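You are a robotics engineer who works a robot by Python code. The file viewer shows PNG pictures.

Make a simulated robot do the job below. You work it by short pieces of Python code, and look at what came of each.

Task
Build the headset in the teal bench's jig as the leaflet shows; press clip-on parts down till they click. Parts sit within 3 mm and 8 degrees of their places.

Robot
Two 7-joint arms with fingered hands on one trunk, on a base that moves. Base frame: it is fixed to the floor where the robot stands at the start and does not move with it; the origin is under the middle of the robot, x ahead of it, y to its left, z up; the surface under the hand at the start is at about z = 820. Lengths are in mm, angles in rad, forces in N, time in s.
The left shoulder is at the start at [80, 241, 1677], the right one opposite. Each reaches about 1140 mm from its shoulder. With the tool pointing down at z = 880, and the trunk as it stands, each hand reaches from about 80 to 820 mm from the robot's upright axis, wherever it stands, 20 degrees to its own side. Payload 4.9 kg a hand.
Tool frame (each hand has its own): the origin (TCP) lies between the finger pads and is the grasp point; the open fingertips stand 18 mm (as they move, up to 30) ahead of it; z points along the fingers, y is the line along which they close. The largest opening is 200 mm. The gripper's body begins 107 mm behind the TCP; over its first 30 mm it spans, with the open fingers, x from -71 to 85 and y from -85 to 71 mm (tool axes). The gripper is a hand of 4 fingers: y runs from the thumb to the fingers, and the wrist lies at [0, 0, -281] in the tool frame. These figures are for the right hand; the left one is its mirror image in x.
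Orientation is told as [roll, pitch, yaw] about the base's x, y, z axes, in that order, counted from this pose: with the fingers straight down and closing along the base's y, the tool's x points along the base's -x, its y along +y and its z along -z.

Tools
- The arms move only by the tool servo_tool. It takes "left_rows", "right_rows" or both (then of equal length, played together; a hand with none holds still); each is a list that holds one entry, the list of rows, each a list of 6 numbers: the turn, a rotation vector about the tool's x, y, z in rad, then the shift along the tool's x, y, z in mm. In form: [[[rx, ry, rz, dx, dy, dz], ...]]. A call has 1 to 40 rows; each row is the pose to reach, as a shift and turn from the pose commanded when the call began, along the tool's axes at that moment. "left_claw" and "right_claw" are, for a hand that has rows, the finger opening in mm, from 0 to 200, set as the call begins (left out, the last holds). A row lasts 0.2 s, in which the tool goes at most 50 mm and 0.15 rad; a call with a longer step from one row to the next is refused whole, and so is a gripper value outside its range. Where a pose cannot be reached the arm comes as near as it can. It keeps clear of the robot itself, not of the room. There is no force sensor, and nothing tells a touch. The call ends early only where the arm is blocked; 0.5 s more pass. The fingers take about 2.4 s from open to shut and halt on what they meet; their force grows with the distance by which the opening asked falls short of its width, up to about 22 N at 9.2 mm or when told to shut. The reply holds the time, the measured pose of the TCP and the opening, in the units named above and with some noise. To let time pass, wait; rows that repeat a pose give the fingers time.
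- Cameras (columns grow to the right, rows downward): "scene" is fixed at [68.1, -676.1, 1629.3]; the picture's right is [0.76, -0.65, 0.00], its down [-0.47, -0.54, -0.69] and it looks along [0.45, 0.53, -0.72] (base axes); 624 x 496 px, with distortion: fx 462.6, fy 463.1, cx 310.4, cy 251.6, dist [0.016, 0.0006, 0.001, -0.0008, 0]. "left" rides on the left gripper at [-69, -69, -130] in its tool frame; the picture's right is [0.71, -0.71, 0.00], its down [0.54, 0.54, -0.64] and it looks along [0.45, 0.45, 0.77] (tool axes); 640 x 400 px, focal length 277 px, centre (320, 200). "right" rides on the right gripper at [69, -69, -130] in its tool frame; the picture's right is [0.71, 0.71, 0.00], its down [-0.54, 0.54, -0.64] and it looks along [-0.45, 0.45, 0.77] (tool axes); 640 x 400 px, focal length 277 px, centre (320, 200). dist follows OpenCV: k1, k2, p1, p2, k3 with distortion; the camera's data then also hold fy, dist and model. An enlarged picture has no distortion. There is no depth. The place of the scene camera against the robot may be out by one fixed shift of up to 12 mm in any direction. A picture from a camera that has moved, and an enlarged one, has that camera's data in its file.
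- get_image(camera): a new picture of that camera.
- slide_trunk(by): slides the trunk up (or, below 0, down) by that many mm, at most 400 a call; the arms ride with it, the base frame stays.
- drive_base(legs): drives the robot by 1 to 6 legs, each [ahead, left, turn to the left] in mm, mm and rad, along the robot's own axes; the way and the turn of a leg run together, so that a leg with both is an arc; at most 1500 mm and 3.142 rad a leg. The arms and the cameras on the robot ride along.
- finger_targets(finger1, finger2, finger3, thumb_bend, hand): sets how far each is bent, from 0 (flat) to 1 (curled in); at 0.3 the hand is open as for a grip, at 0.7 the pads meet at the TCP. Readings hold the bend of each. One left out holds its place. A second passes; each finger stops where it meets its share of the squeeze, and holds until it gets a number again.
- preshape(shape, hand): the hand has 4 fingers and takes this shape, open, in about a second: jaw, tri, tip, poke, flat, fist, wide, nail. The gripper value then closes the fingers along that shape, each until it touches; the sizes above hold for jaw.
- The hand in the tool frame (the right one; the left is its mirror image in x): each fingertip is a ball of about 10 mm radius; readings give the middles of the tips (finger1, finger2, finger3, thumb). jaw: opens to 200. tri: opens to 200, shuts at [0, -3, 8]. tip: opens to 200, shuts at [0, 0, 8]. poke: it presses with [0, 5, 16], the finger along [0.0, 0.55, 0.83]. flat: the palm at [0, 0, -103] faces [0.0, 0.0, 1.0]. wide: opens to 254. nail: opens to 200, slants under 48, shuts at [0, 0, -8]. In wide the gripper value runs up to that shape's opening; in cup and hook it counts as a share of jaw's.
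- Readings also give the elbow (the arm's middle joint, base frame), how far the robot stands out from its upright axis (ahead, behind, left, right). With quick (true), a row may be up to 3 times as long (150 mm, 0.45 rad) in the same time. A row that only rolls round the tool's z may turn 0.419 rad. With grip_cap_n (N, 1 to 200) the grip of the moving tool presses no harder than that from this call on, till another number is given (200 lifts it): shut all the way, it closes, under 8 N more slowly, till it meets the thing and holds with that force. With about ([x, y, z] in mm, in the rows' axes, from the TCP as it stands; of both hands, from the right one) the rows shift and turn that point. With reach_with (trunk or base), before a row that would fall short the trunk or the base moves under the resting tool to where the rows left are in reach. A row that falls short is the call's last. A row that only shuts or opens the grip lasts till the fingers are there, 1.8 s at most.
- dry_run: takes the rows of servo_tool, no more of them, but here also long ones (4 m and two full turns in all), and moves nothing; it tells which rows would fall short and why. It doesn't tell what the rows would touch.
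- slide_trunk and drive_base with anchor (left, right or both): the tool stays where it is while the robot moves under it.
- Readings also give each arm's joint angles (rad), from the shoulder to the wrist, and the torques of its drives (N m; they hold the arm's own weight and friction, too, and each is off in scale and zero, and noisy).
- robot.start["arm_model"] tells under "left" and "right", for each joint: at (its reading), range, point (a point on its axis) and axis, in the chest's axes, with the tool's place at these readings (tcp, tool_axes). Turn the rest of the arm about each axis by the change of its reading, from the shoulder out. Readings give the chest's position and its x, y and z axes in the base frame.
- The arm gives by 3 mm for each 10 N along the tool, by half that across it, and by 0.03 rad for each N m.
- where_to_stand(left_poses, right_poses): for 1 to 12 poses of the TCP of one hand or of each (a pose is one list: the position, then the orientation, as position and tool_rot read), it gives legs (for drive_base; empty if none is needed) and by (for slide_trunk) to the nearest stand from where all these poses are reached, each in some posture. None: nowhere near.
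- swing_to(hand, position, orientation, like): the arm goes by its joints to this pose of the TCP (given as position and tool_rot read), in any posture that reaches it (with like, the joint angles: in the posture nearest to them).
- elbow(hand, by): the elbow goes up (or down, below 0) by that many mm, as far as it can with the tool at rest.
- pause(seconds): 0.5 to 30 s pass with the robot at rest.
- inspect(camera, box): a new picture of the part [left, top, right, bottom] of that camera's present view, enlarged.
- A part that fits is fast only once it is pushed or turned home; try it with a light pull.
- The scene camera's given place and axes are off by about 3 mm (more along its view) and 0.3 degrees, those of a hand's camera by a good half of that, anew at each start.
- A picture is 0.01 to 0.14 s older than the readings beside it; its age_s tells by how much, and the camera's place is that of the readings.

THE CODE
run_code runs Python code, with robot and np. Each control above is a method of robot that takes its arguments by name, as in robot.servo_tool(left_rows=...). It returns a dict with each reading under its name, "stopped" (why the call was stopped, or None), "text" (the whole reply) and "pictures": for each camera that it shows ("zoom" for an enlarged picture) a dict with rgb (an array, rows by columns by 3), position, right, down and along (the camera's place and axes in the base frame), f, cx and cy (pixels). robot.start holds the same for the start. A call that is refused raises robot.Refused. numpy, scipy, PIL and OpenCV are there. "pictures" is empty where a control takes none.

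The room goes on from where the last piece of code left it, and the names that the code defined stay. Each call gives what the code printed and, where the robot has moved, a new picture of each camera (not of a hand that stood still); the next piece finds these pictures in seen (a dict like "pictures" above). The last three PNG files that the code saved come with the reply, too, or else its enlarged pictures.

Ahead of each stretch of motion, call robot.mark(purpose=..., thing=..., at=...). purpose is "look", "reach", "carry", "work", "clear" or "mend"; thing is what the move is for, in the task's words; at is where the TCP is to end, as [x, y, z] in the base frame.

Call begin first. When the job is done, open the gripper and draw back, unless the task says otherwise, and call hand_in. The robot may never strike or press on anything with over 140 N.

Request:
begin()

```text
The code runs in /workdir/runs/start0.
t: 0.0
left_position: [620.5, 213.3, 1099.7]
left_tool_rot: [0.002, 0.001, -0.001]
left_width: 199.9
left_shape: jaw
left_bend: [0.3, 0.3, 0.3, 0.3]
left_fingertips: [[-110.6, -0.2, 7.6], [0.0, 109.7, 7.3], [110.0, 0.5, 8.2], [-0.2, -109.4, 7.4]]
left_joint angles: [-0.007, 0.232, -0.049, 1.761, 0.012, -1.99, 1.628]
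left_joint torques: [1.33, 21.41, 0.12, 15.83, 0.03, 0.1, -0.07]
left_elbow: [222.6, 237.5, 1251.7]
right_position: [598.1, -318.6, 1158.4]
right_tool_rot: [0.0, 0.001, -0.001]
right_width: 199.9
right_shape: jaw
right_bend: [0.3, 0.3, 0.3, 0.3]
right_fingertips: [[109.6, 0.2, 7.7], [0.6, 109.3, 8.2], [-109.9, -0.3, 8.4], [-0.3, -109.9, 8.4]]
right_joint angles: [1.117, 1.236, -1.857, 1.895, 1.155, -1.422, -0.71]
right_joint torques: [-2.53, 27.01, 16.41, 7.36, 0.48, 0.04, -0.48]
right_elbow: [301.4, -600.1, 1520.7]
trunk travel left (down, up): [-695.0, 145.0]
robot x, y, heading: [-2.2, -1.6, 0.001]
stands out: [742.0, 300.0, 335.0, 687.0]
chest position: [6.3, -1.2, 1676.7]
chest axes: [[1.0, 0.0, -0.0039], [0.0, 1.0, 0.0013], [0.0039, -0.0013, 1.0]]
at 0 s; pictures: scene, right, left
```

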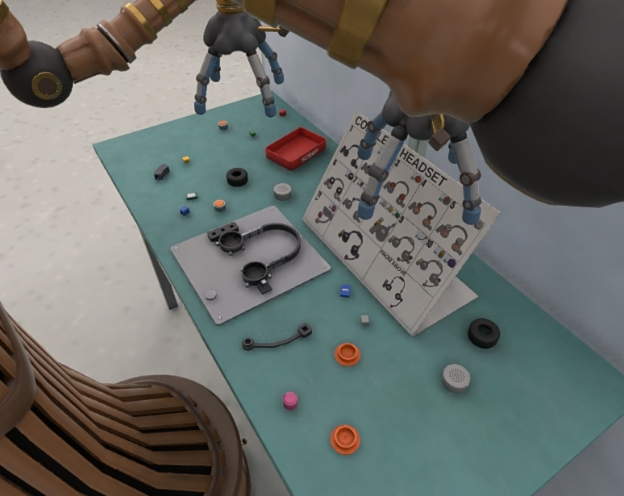

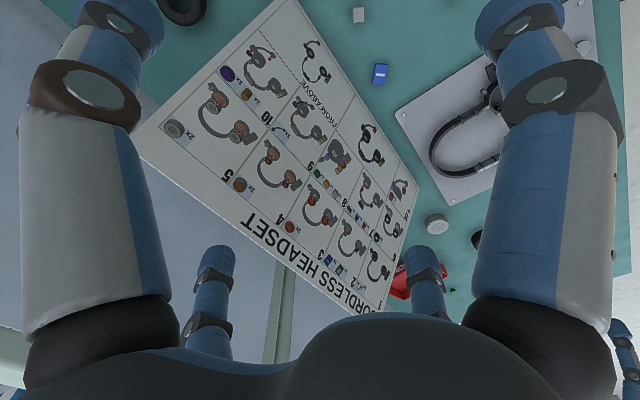

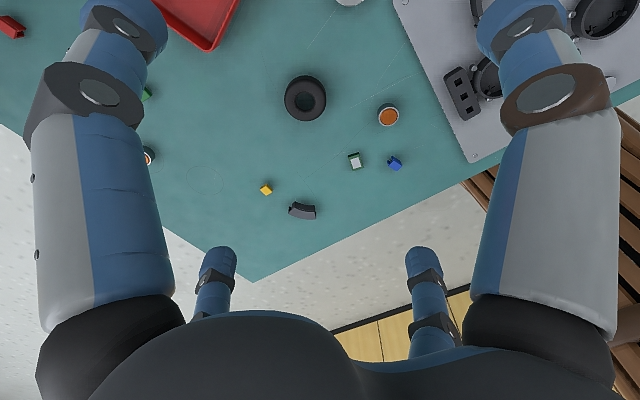

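```python
from PIL import Image
import cv2, json
print(robot.start.keys())
for k,v in robot.start['pictures'].items():
    print(k,{a:b for a,b in v.items() if a!='rgb'})
r=robot.inspect(camera='right',box=[130,0,430,320])
print(r['text'])
z=r['pictures']['zoom']; print(z['rgb'].shape)
Image.fromarray(z['rgb']).rotate(180).save('a.png')
r=robot.inspect(camera='scene',box=[295,105,505,340])
z=r['pictures']['zoom']; print(z['rgb'].shape)
Image.fromarray(z['rgb']).save('b.png')
```

```text
dict_keys(['stopped', 'text', 't', 'left_position', 'left_tool_rot', 'left_width', 'left_shape', 'left_bend', 'left_fingertips', 'left_joint angles', 'left_joint torques', 'left_elbow', 'right_position', 'right_tool_rot', 'right_width', 'right_shape', 'right_bend', 'right_fingertips', 'right_joint angles', 'right_joint torques', 'right_elbow', 'trunk travel left (down, up)', 'robot x, y, heading', 'stands out', 'chest position', 'chest axes', 'pictures', 'arm_model'])
scene {'position': array([  68.1, -676.1, 1629.3]), 'right': array([ 0.7564, -0.6541,  0.    ]), 'down': array([-0.4704, -0.5441, -0.6948]), 'along': array([ 0.4544,  0.5256, -0.7192]), 'f': 462.6, 'cx': 310.4, 'cy': 251.6, 'fy': 463.1, 'dist': array([ 0.016 ,  0.0006,  0.001 , -0.0008,  0.    ]), 'model': 'radial', 'age_s': 0.096}
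right {'position': array([ 531. , -389.1, 1286.2]), 'right': array([-0.7071,  0.7071,  0.0017]), 'down': array([0.5425, 0.541 , 0.6427]), 'along': array([ 0.4535,  0.4554, -0.7661]), 'f': 277.1, 'cx': 320.0, 'cy': 200.0, 'age_s': 0.023}
left {'position': array([ 689.8,  144.4, 1229.2]), 'right': array([-7.078e-01, -7.064e-01,  1.000e-04]), 'down': array([-0.5408,  0.542 ,  0.6433]), 'along': array([-0.4545,  0.4552, -0.7657]), 'f': 277.1, 'cx': 320.0, 'cy': 200.0, 'age_s': 0.024}
1.25 times; it has an f, cx and cy of its own
(400, 640, 3)
(497, 624, 3)
at 0 s; pictures: a.png, b.png
```

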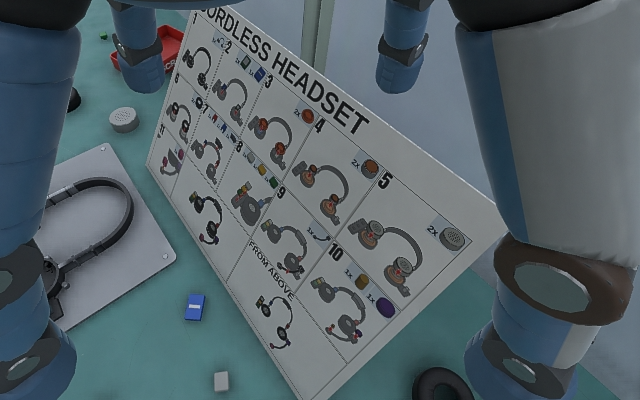

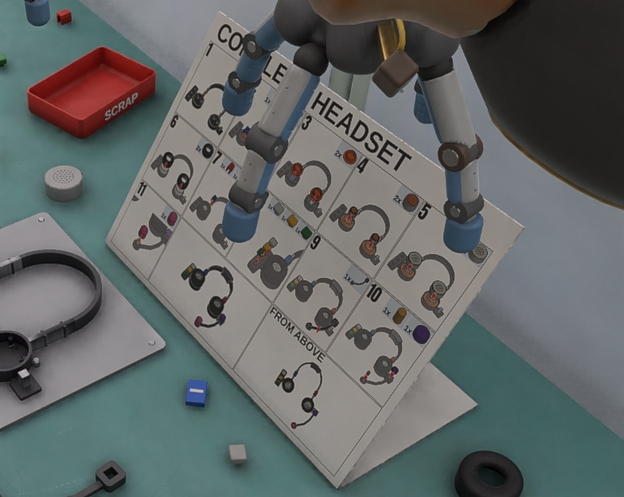

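```python
def zoom(cam,box):
    r=robot.inspect(camera=cam,box=[int(b) for b in box])
    return r['pictures']['zoom']
def ray(p,u,v):
    if 'dist' in p and p.get('dist') is not None and np.any(p['dist']):
        K=np.array([[p['f'],0,p['cx']],[0,p.get('fy',p['f']),p['cy']],[0,0,1]])
        x,y=cv2.undistortPoints(np.array([[[u,v]]],float),K,np.array(p['dist']))[0,0]
    else:
        x=(u-p['cx'])/p['f']; y=(v-p['cy'])/p.get('fy',p['f'])
    d=np.array(p['along'])+x*np.array(p['right'])+y*np.array(p['down'])
    return np.array(p['position'],float),d/np.linalg.norm(d)
def hit(p,u,v,z):
    o,d=ray(p,u,v); return o+d*(z-o[2])/d[2]
def proj(p,P):
    P=np.asarray(P,float); q=P-np.array(p['position'])
    Z=q@np.array(p['along']); x=q@np.array(p['right'])/Z; y=q@np.array(p['down'])/Z
    if 'dist' in p and p.get('dist') is not None and np.any(p['dist']):
        k1,k2,p1,p2,k3=p['dist']; r2=x*x+y*y; s=1+k1*r2+k2*r2*r2+k3*r2**3
        x,y=x*s+2*p1*x*y+p2*(r2+2*x*x), y*s+p1*(r2+2*y*y)+2*p2*x*y
    return np.stack([p['cx']+p['f']*x,p['cy']+p.get('fy',p['f'])*y],-1)
def tri(obs):
    A=np.zeros((3,3));b=np.zeros(3);R=[]
    for p,u,v in obs:
        o,d=ray(p,u,v); M=np.eye(3)-np.outer(d,d); A+=M;b+=M@o;R.append((o,M))
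    X=np.linalg.solve(A,b); return X,[round(float(np.linalg.norm(M@(X-o))),1) for o,M in R]
S0=robot.start['pictures']['scene'];R0=robot.start['pictures']['right'];L0=robot.start['pictures']['left']
z=zoom('scene',[300,200,404,283]); print({a:b for a,b in z.items() if a!='rgb'}); Image.fromarray(z['rgb']).save('a.png')
z=zoom('right',[160,50,320,150]); Image.fromarray(z['rgb']).rotate(180).save('b.png')
z=zoom('right',[270,150,430,300]); Image.fromarray(z['rgb']).rotate(180).save('c.png')
```

```text
{'position': array([  68.1, -676.1, 1629.3]), 'right': array([ 0.7564, -0.6541,  0.    ]), 'down': array([-0.4704, -0.5441, -0.6948]), 'along': array([ 0.4544,  0.5256, -0.7192]), 'f': 2773.4, 'cx': 62.4, 'cy': 308.8, 'age_s': 0.096}
at 0 s; pictures: a.png, b.png, c.png
```

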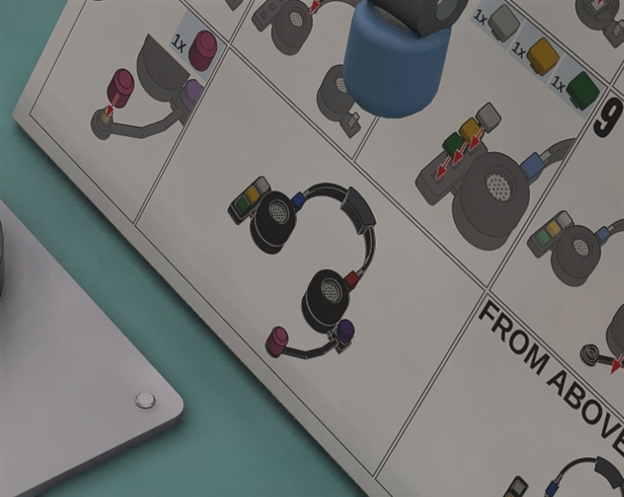

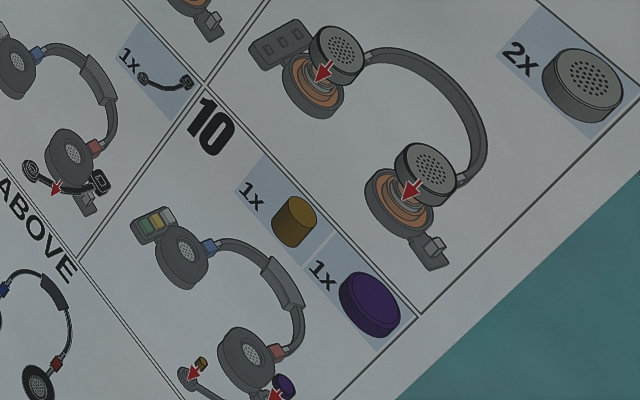

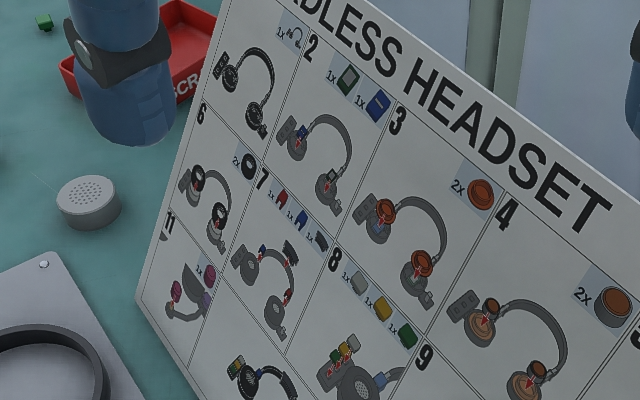

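```python
print(tri([(S0,501,213),(R0,132,143)]))
print(tri([(S0,303,219),(R0,420,185)]))
print(hit(S0,414,335,820), hit(S0,303,219,820))
def mosaic_imgs(cam,box,mag=6):
    W,H=(624,496) if cam=='scene' else (640,400)
    w,h=W/mag,H/mag
    out=[]
    nx=int(np.ceil((box[2]-box[0]-w)/(w*0.93)))+1; ny=int(np.ceil((box[3]-box[1]-h)/(h*0.93)))+1
    for x in np.linspace(box[0],max(box[0],box[2]-w),max(nx,1)):
        for y in np.linspace(box[1],max(box[1],box[3]-h),max(ny,1)):
            out.append(zoom(cam,[x,y,x+w,y+h]))
    return out
def rectify(imgs,O,U,V,w,h,res):
    # O origin, U right unit, V down unit; size mm; res px/mm
    gx,gy=np.meshgrid(np.arange(int(w*res))/res,np.arange(int(h*res))/res)
    P=O+gx[...,None]*U+gy[...,None]*V
    out=np.zeros(gx.shape+(3,),np.uint8)
    for p in imgs:
        uv=proj(p,P).astype(np.float32)-0.5
        H,W=p['rgb'].shape[:2]
        m=(uv[...,0]>1)&(uv[...,0]<W-2)&(uv[...,1]>1)&(uv[...,1]<H-2)&((P-p['position'])@p['along']>0)
        im=cv2.remap(p['rgb'],uv[...,0],uv[...,1],cv2.INTER_CUBIC)
        out[m]=im[m]
    return out
LS=mosaic_imgs('scene',[298,105,505,340]); LR=mosaic_imgs('right',[128,0,425,325])
print(len(LS),len(LR))
```

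```text
(array([ 730.87114753, -423.57579168, 1076.64641247]), [6.6, 6.6])
(array([625.38926675,  -5.61141594, 841.30025758]), [3.6, 3.6])
[ 584.93215164 -406.25410907  820.        ] [642.12169599  17.38967702 820.        ]
9 18
at 0 s; pictures: 031_zoom.png, 032_zoom.png, 033_zoom.png
```

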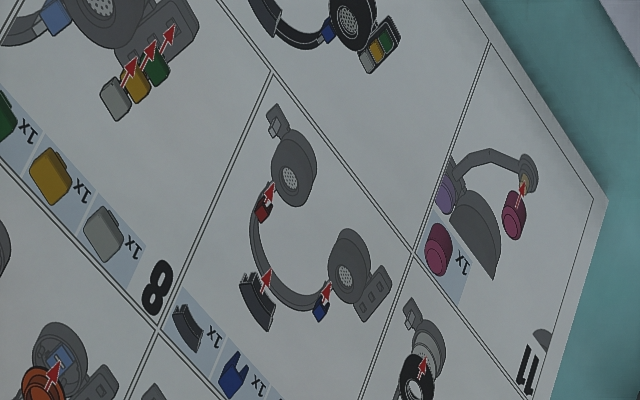

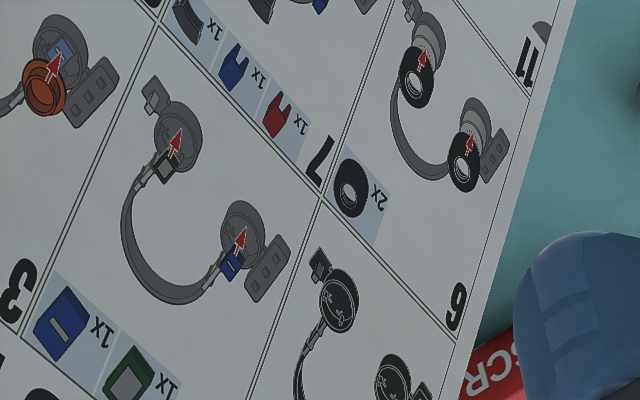

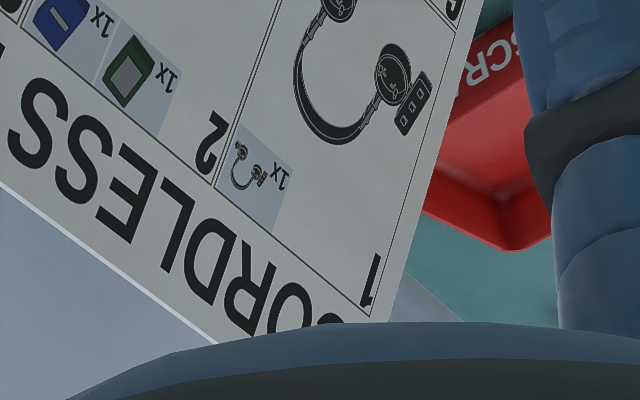

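```python
def flat(imgs,p0,corn,W,H,pad=0):
    # corn: pixel TL,TR,BR,BL in p0
    dirs=[ray(p0,*c)[1] for c in corn]
    n=np.array([[d@p0['right']/(d@p0['along']),d@p0['down']/(d@p0['along'])] for d in dirs],np.float32)
    Hm=cv2.getPerspectiveTransform(np.float32([[0,0],[W,0],[W,H],[0,H]]),n)
    gx,gy=np.meshgrid(np.arange(W),np.arange(H))
    q=np.stack([gx,gy,np.ones_like(gx)],-1)@Hm.T; q=q[...,:2]/q[...,2:]
    P=p0['position']+500*(p0['along']+q[...,:1]*p0['right']+q[...,1:]*p0['down'])
    out=np.zeros((H,W,3),np.uint8)
    for p in imgs:
        uv=proj(p,P).astype(np.float32)-0.5
        h,w=p['rgb'].shape[:2]
        m=(uv[...,0]>1)&(uv[...,0]<w-2)&(uv[...,1]>1)&(uv[...,1]<h-2)
        im=cv2.remap(p['rgb'],uv[...,0],uv[...,1],cv2.INTER_CUBIC); out[m]=im[m]
    return out
FS=flat(LS,S0,[(357,111),(501,213),(414,335),(303,219)],2000,1400)
FR=flat(LR,R0,[(381,320),(132,143),(287,-9),(421,184)],2000,1400)
def gam(a,g=0.7,k=1.2): return (np.clip((a/255.)**g*k,0,1)*255).astype(np.uint8)
Image.fromarray(gam(FS)).save('a.png');Image.fromarray(gam(FR)).save('b.png')
```

```text
at 0 s; pictures: a.png, b.png
```

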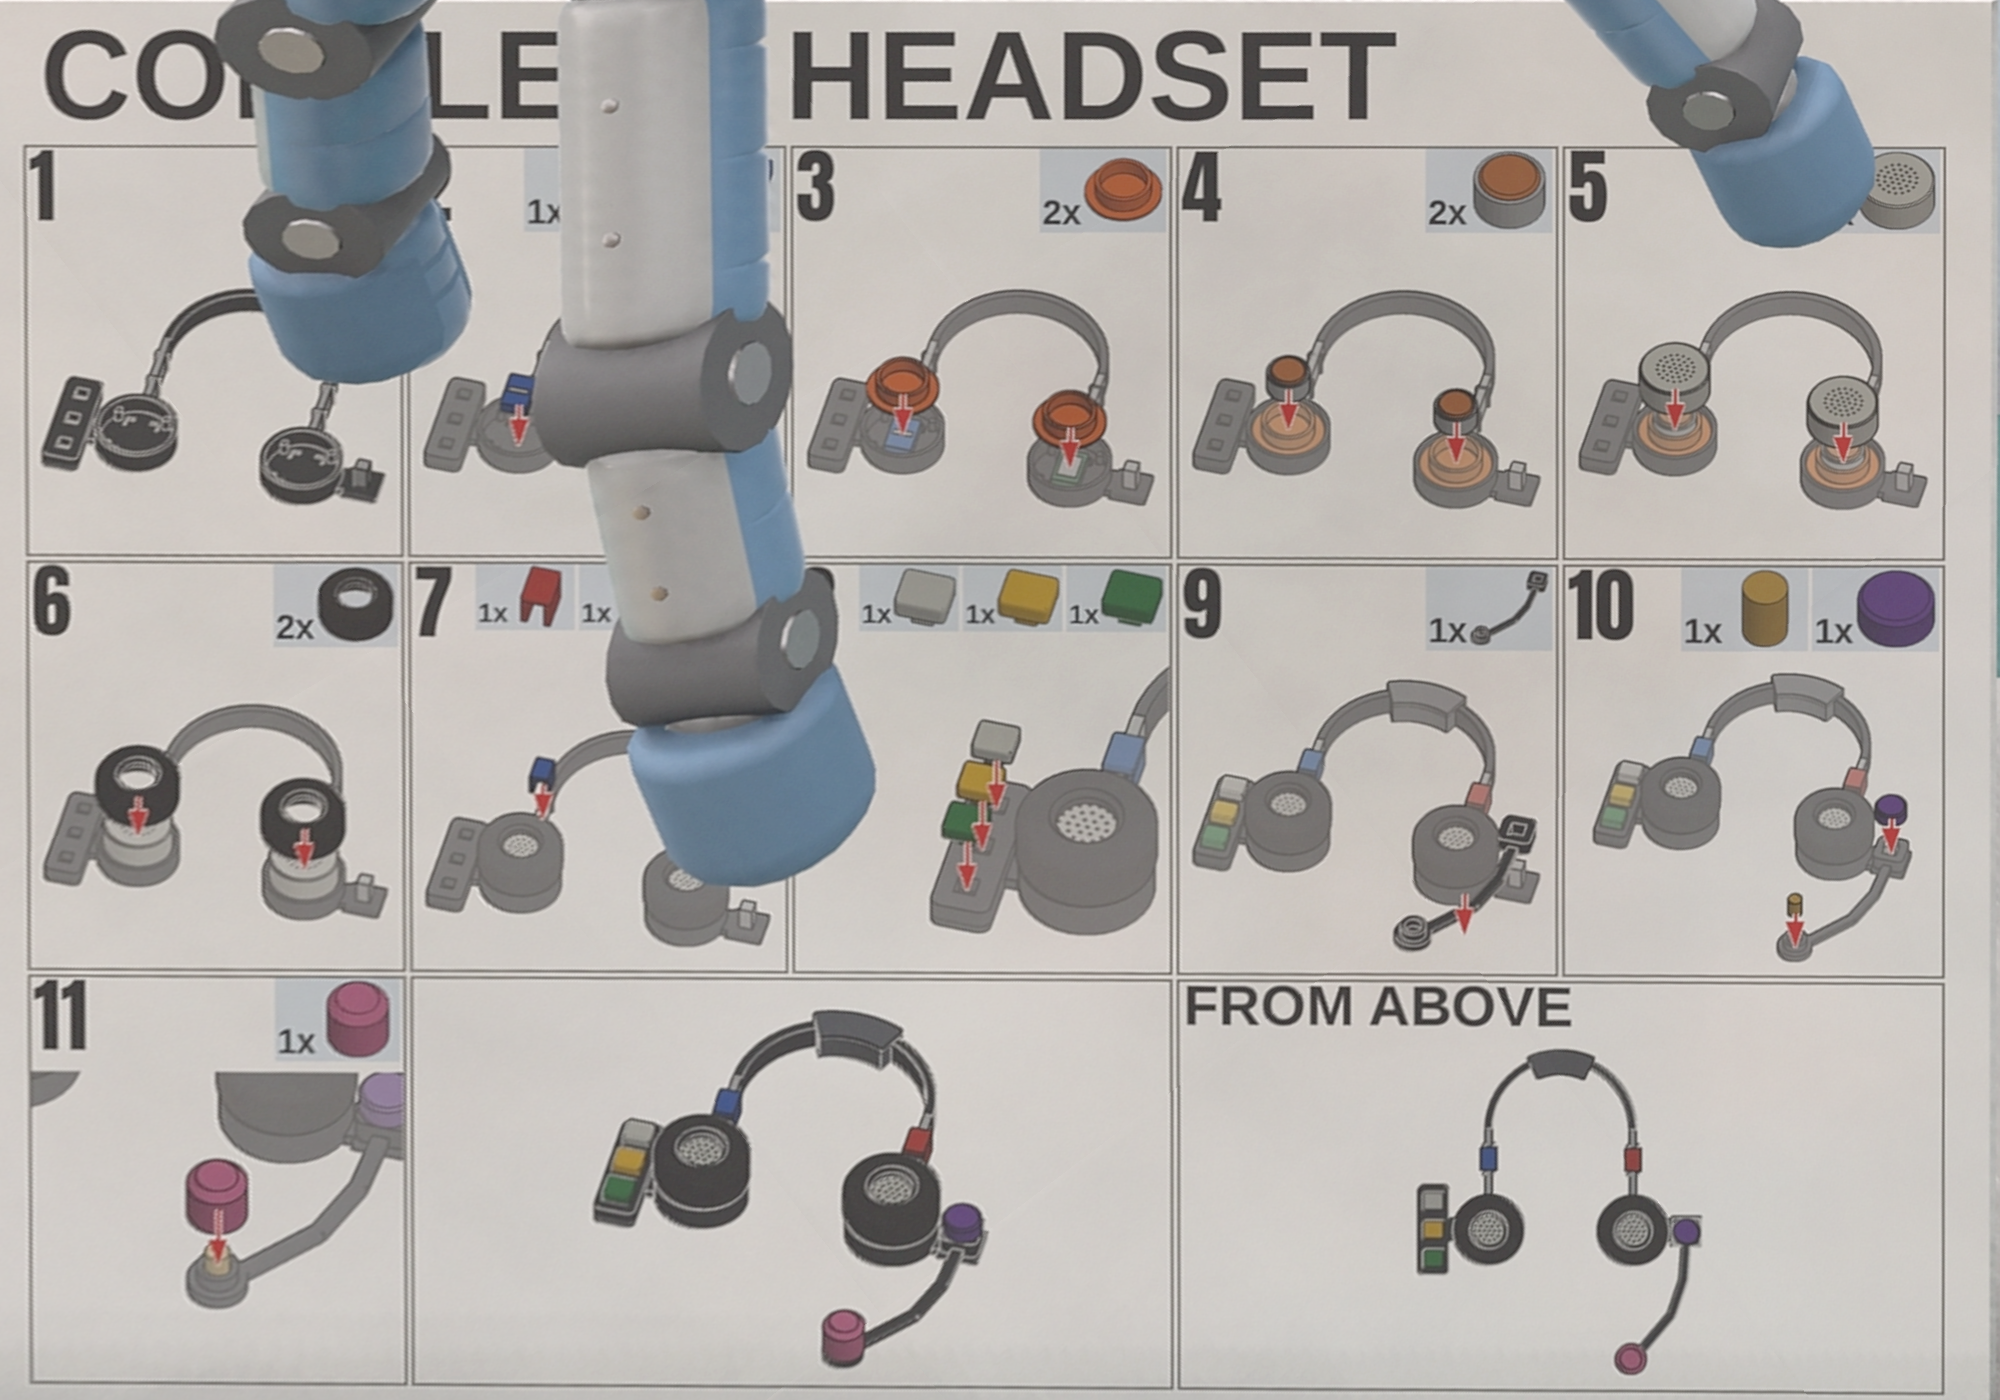

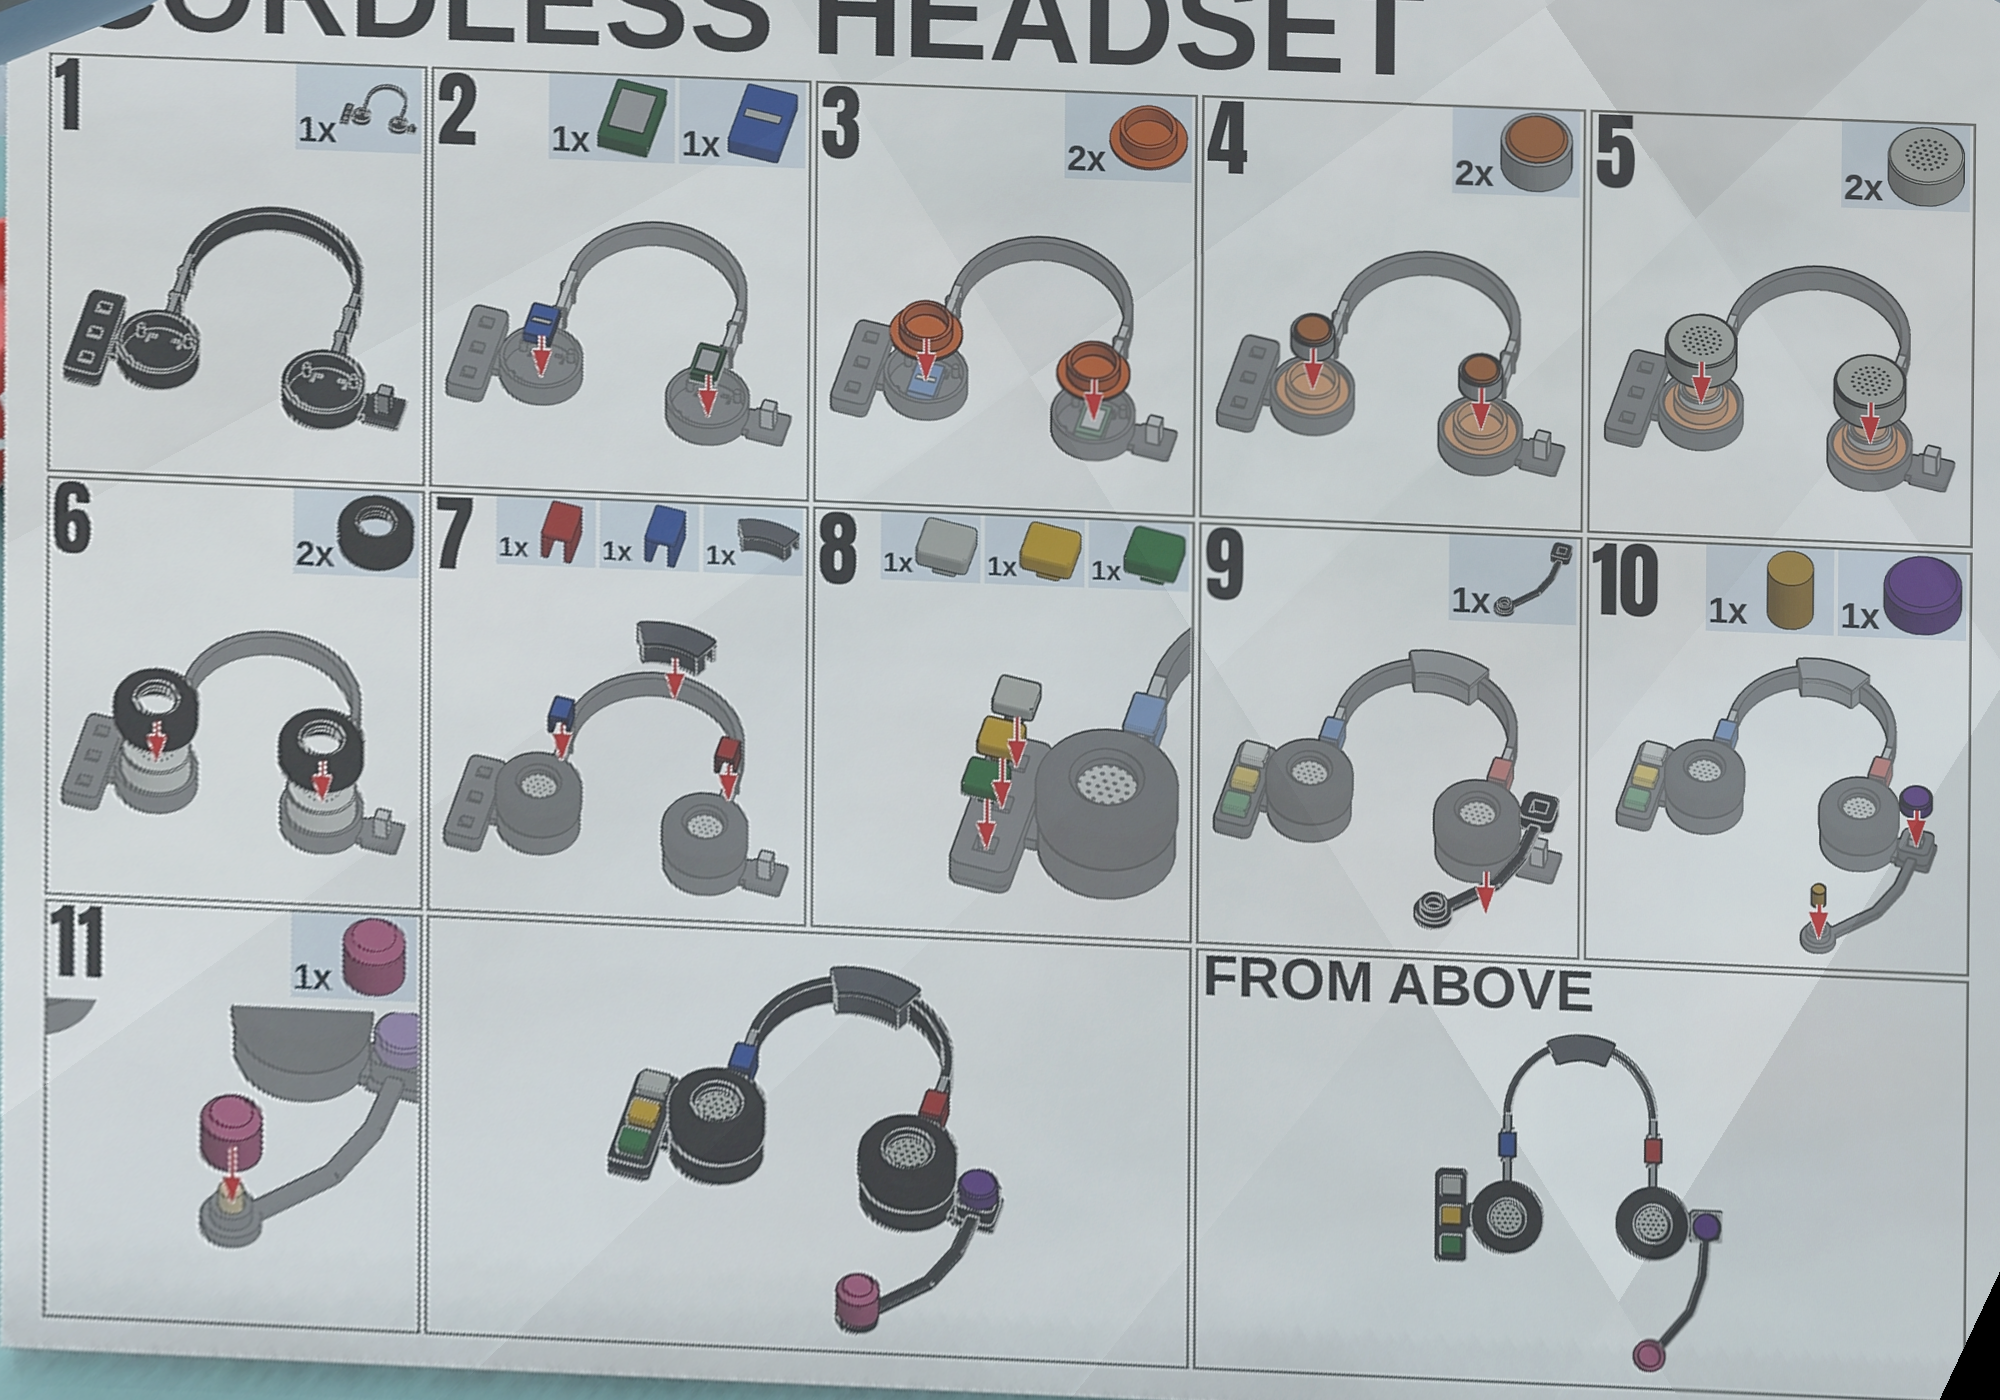

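```python
def mosaic_view(imgs,p0,box,mag):
    gx,gy=np.meshgrid(box[0]+(np.arange(int((box[2]-box[0])*mag))+.5)/mag,box[1]+(np.arange(int((box[3]-box[1])*mag))+.5)/mag)
    x=(gx-p0['cx'])/p0['f']; y=(gy-p0['cy'])/p0['f']
    P=p0['position']+500*(p0['along']+x[...,None]*p0['right']+y[...,None]*p0['down'])
    out=np.zeros(gx.shape+(3,),np.uint8)
    for p in imgs:
        uv=proj(p,P).astype(np.float32)-0.5
        h,w=p['rgb'].shape[:2]
        m=(uv[...,0]>1)&(uv[...,0]<w-2)&(uv[...,1]>1)&(uv[...,1]<h-2)
        im=cv2.remap(p['rgb'],uv[...,0],uv[...,1],cv2.INTER_CUBIC); out[m]=im[m]
    return dict(rgb=out,position=p0['position'],right=p0['right'],down=p0['down'],along=p0['along'],f=p0['f']*mag,cx=(p0['cx']-box[0])*mag,cy=(p0['cy']-box[1])*mag)
def big(cam,box,mag=6):
    imgs=mosaic_imgs(cam,box,mag)
    p0=dict(imgs[0]); W,H=(624,496) if cam=='scene' else (640,400)
    p0.update(f=(462.6 if cam=='scene' else 277.1),cx=(310.4 if cam=='scene' else 320),cy=(251.6 if cam=='scene' else 200))
    return mosaic_view(imgs,p0,box,mag)
def sv(p,n,g=0.8,k=1.1):
    a=p['rgb'] if isinstance(p,dict) else p
    Image.fromarray(gam(a,g,k)).save(n+'.png')
SA=big('scene',[130,90,350,230]); sv(SA,'a')
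SB=big('scene',[160,195,385,340]); sv(SB,'b')
SC=big('scene',[230,280,520,470]); sv(SC,'c')
```

```text
at 0 s; pictures: a.png, b.png, c.png
```

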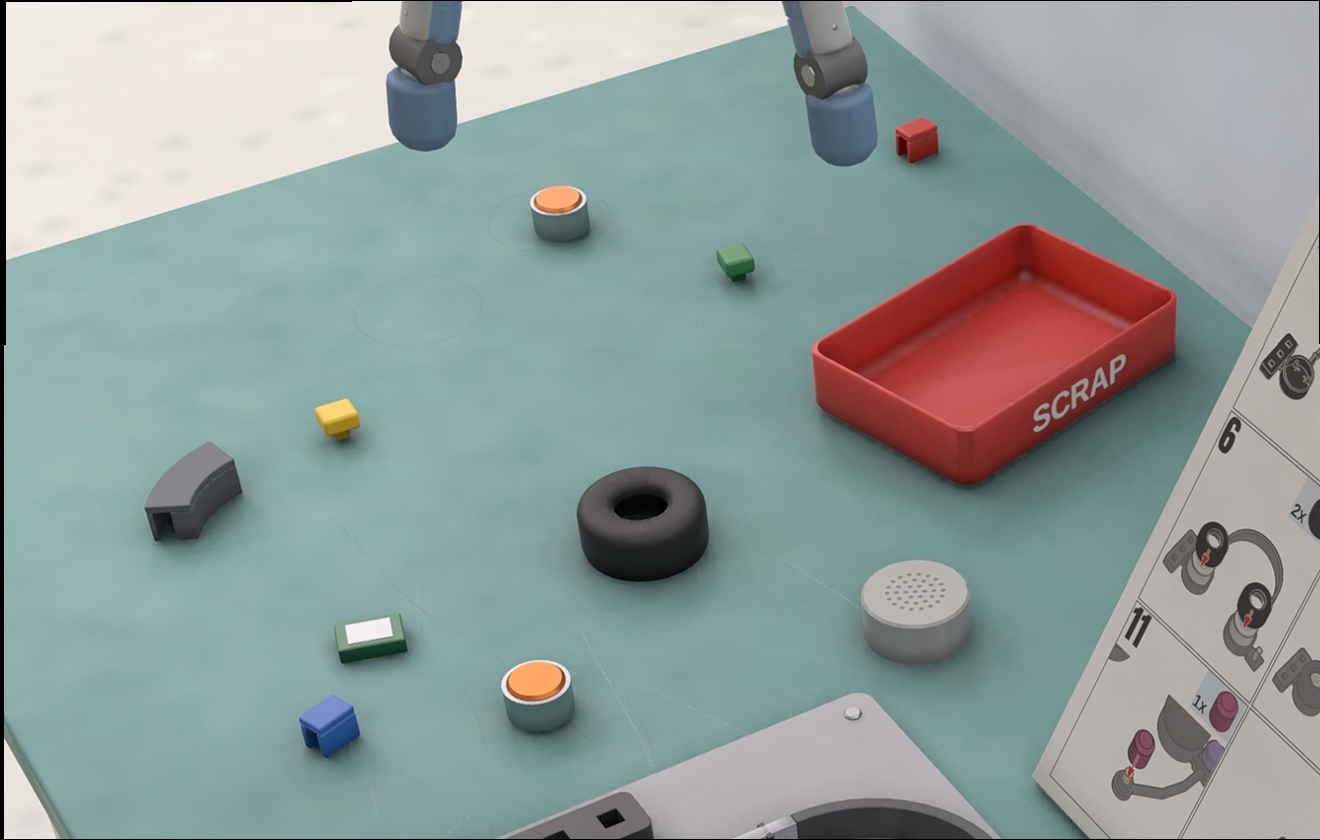

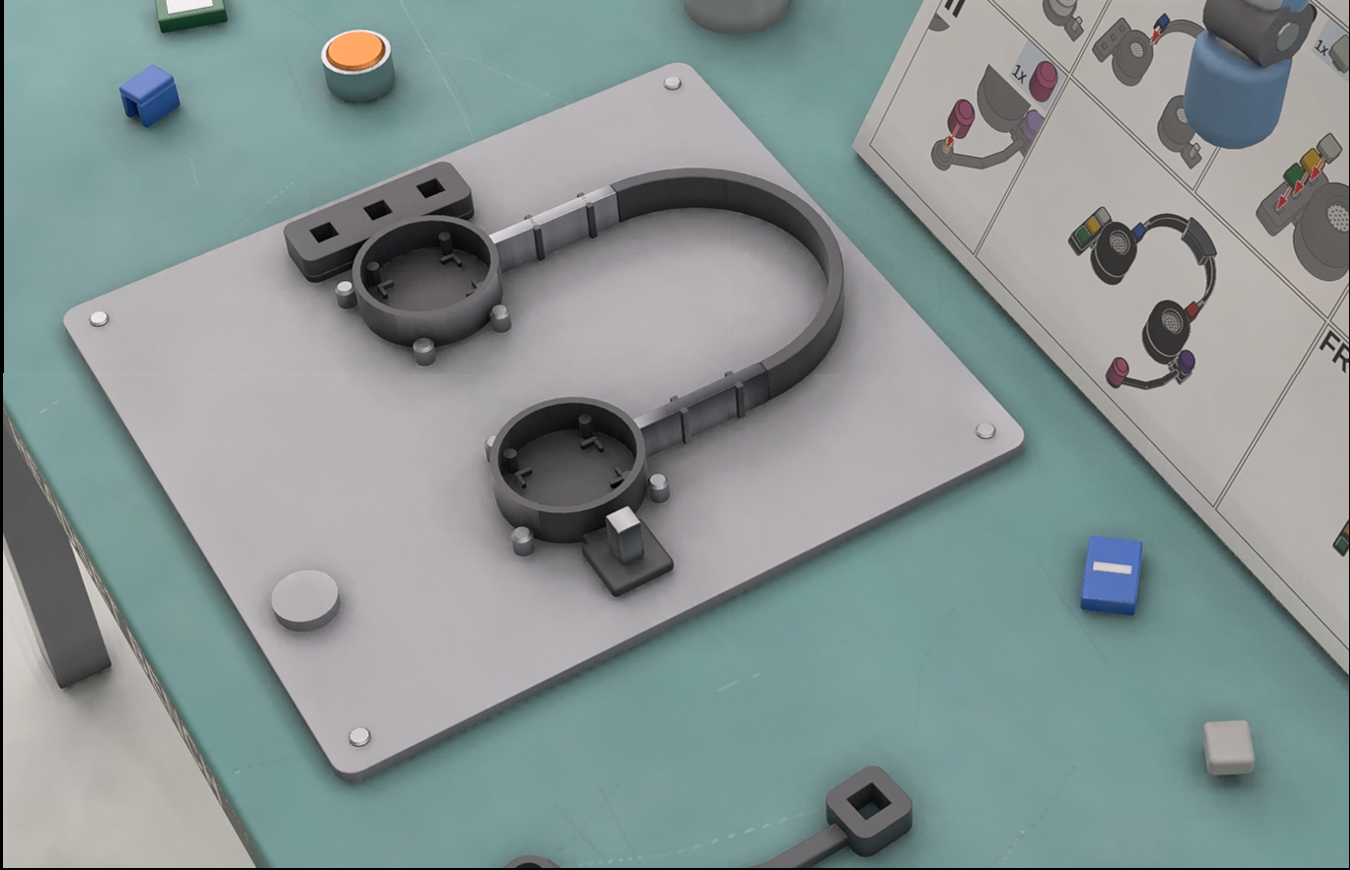

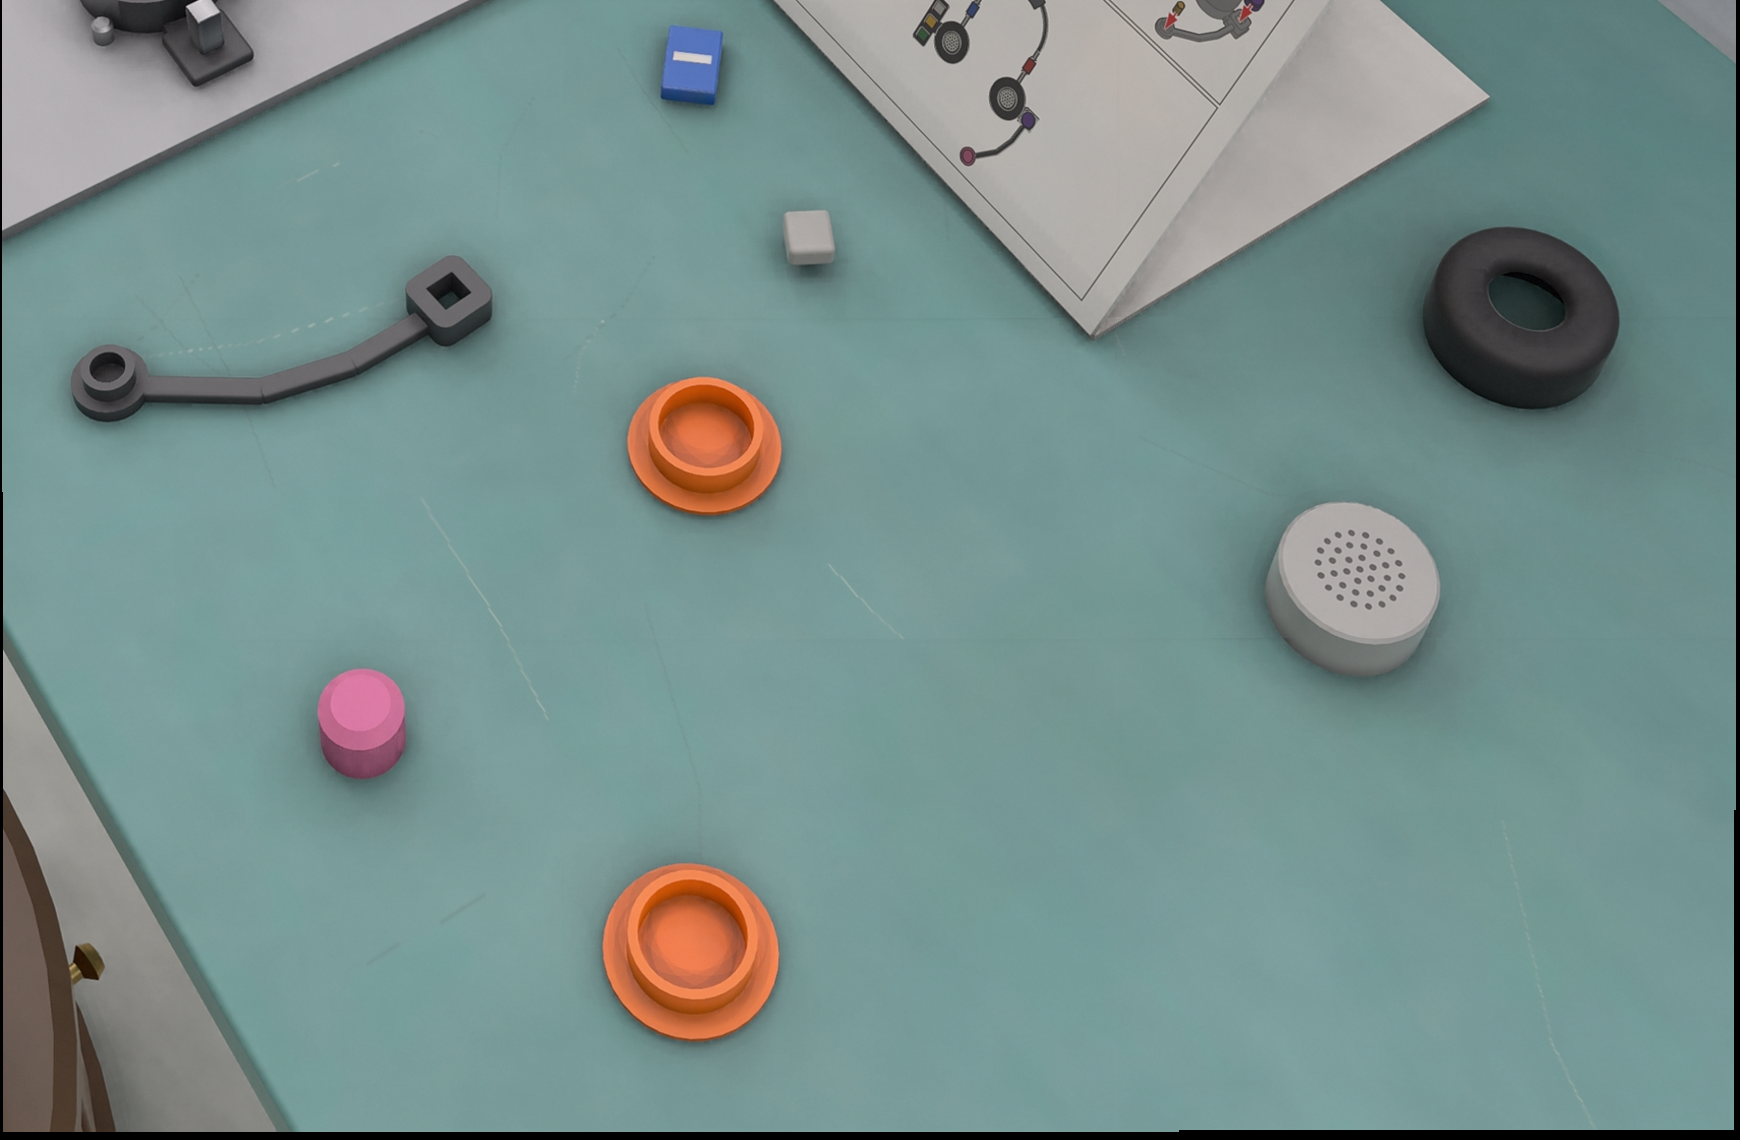

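```python
LA=big('left',[0,0,640,300],3); sv(LA,'a')
RA=big('right',[0,0,640,400],3); sv(RA,'b')
SD=big('scene',[260,150,624,496],4); sv(SD,'c')
```

```text
at 0 s; pictures: a.png, b.png, c.png
```

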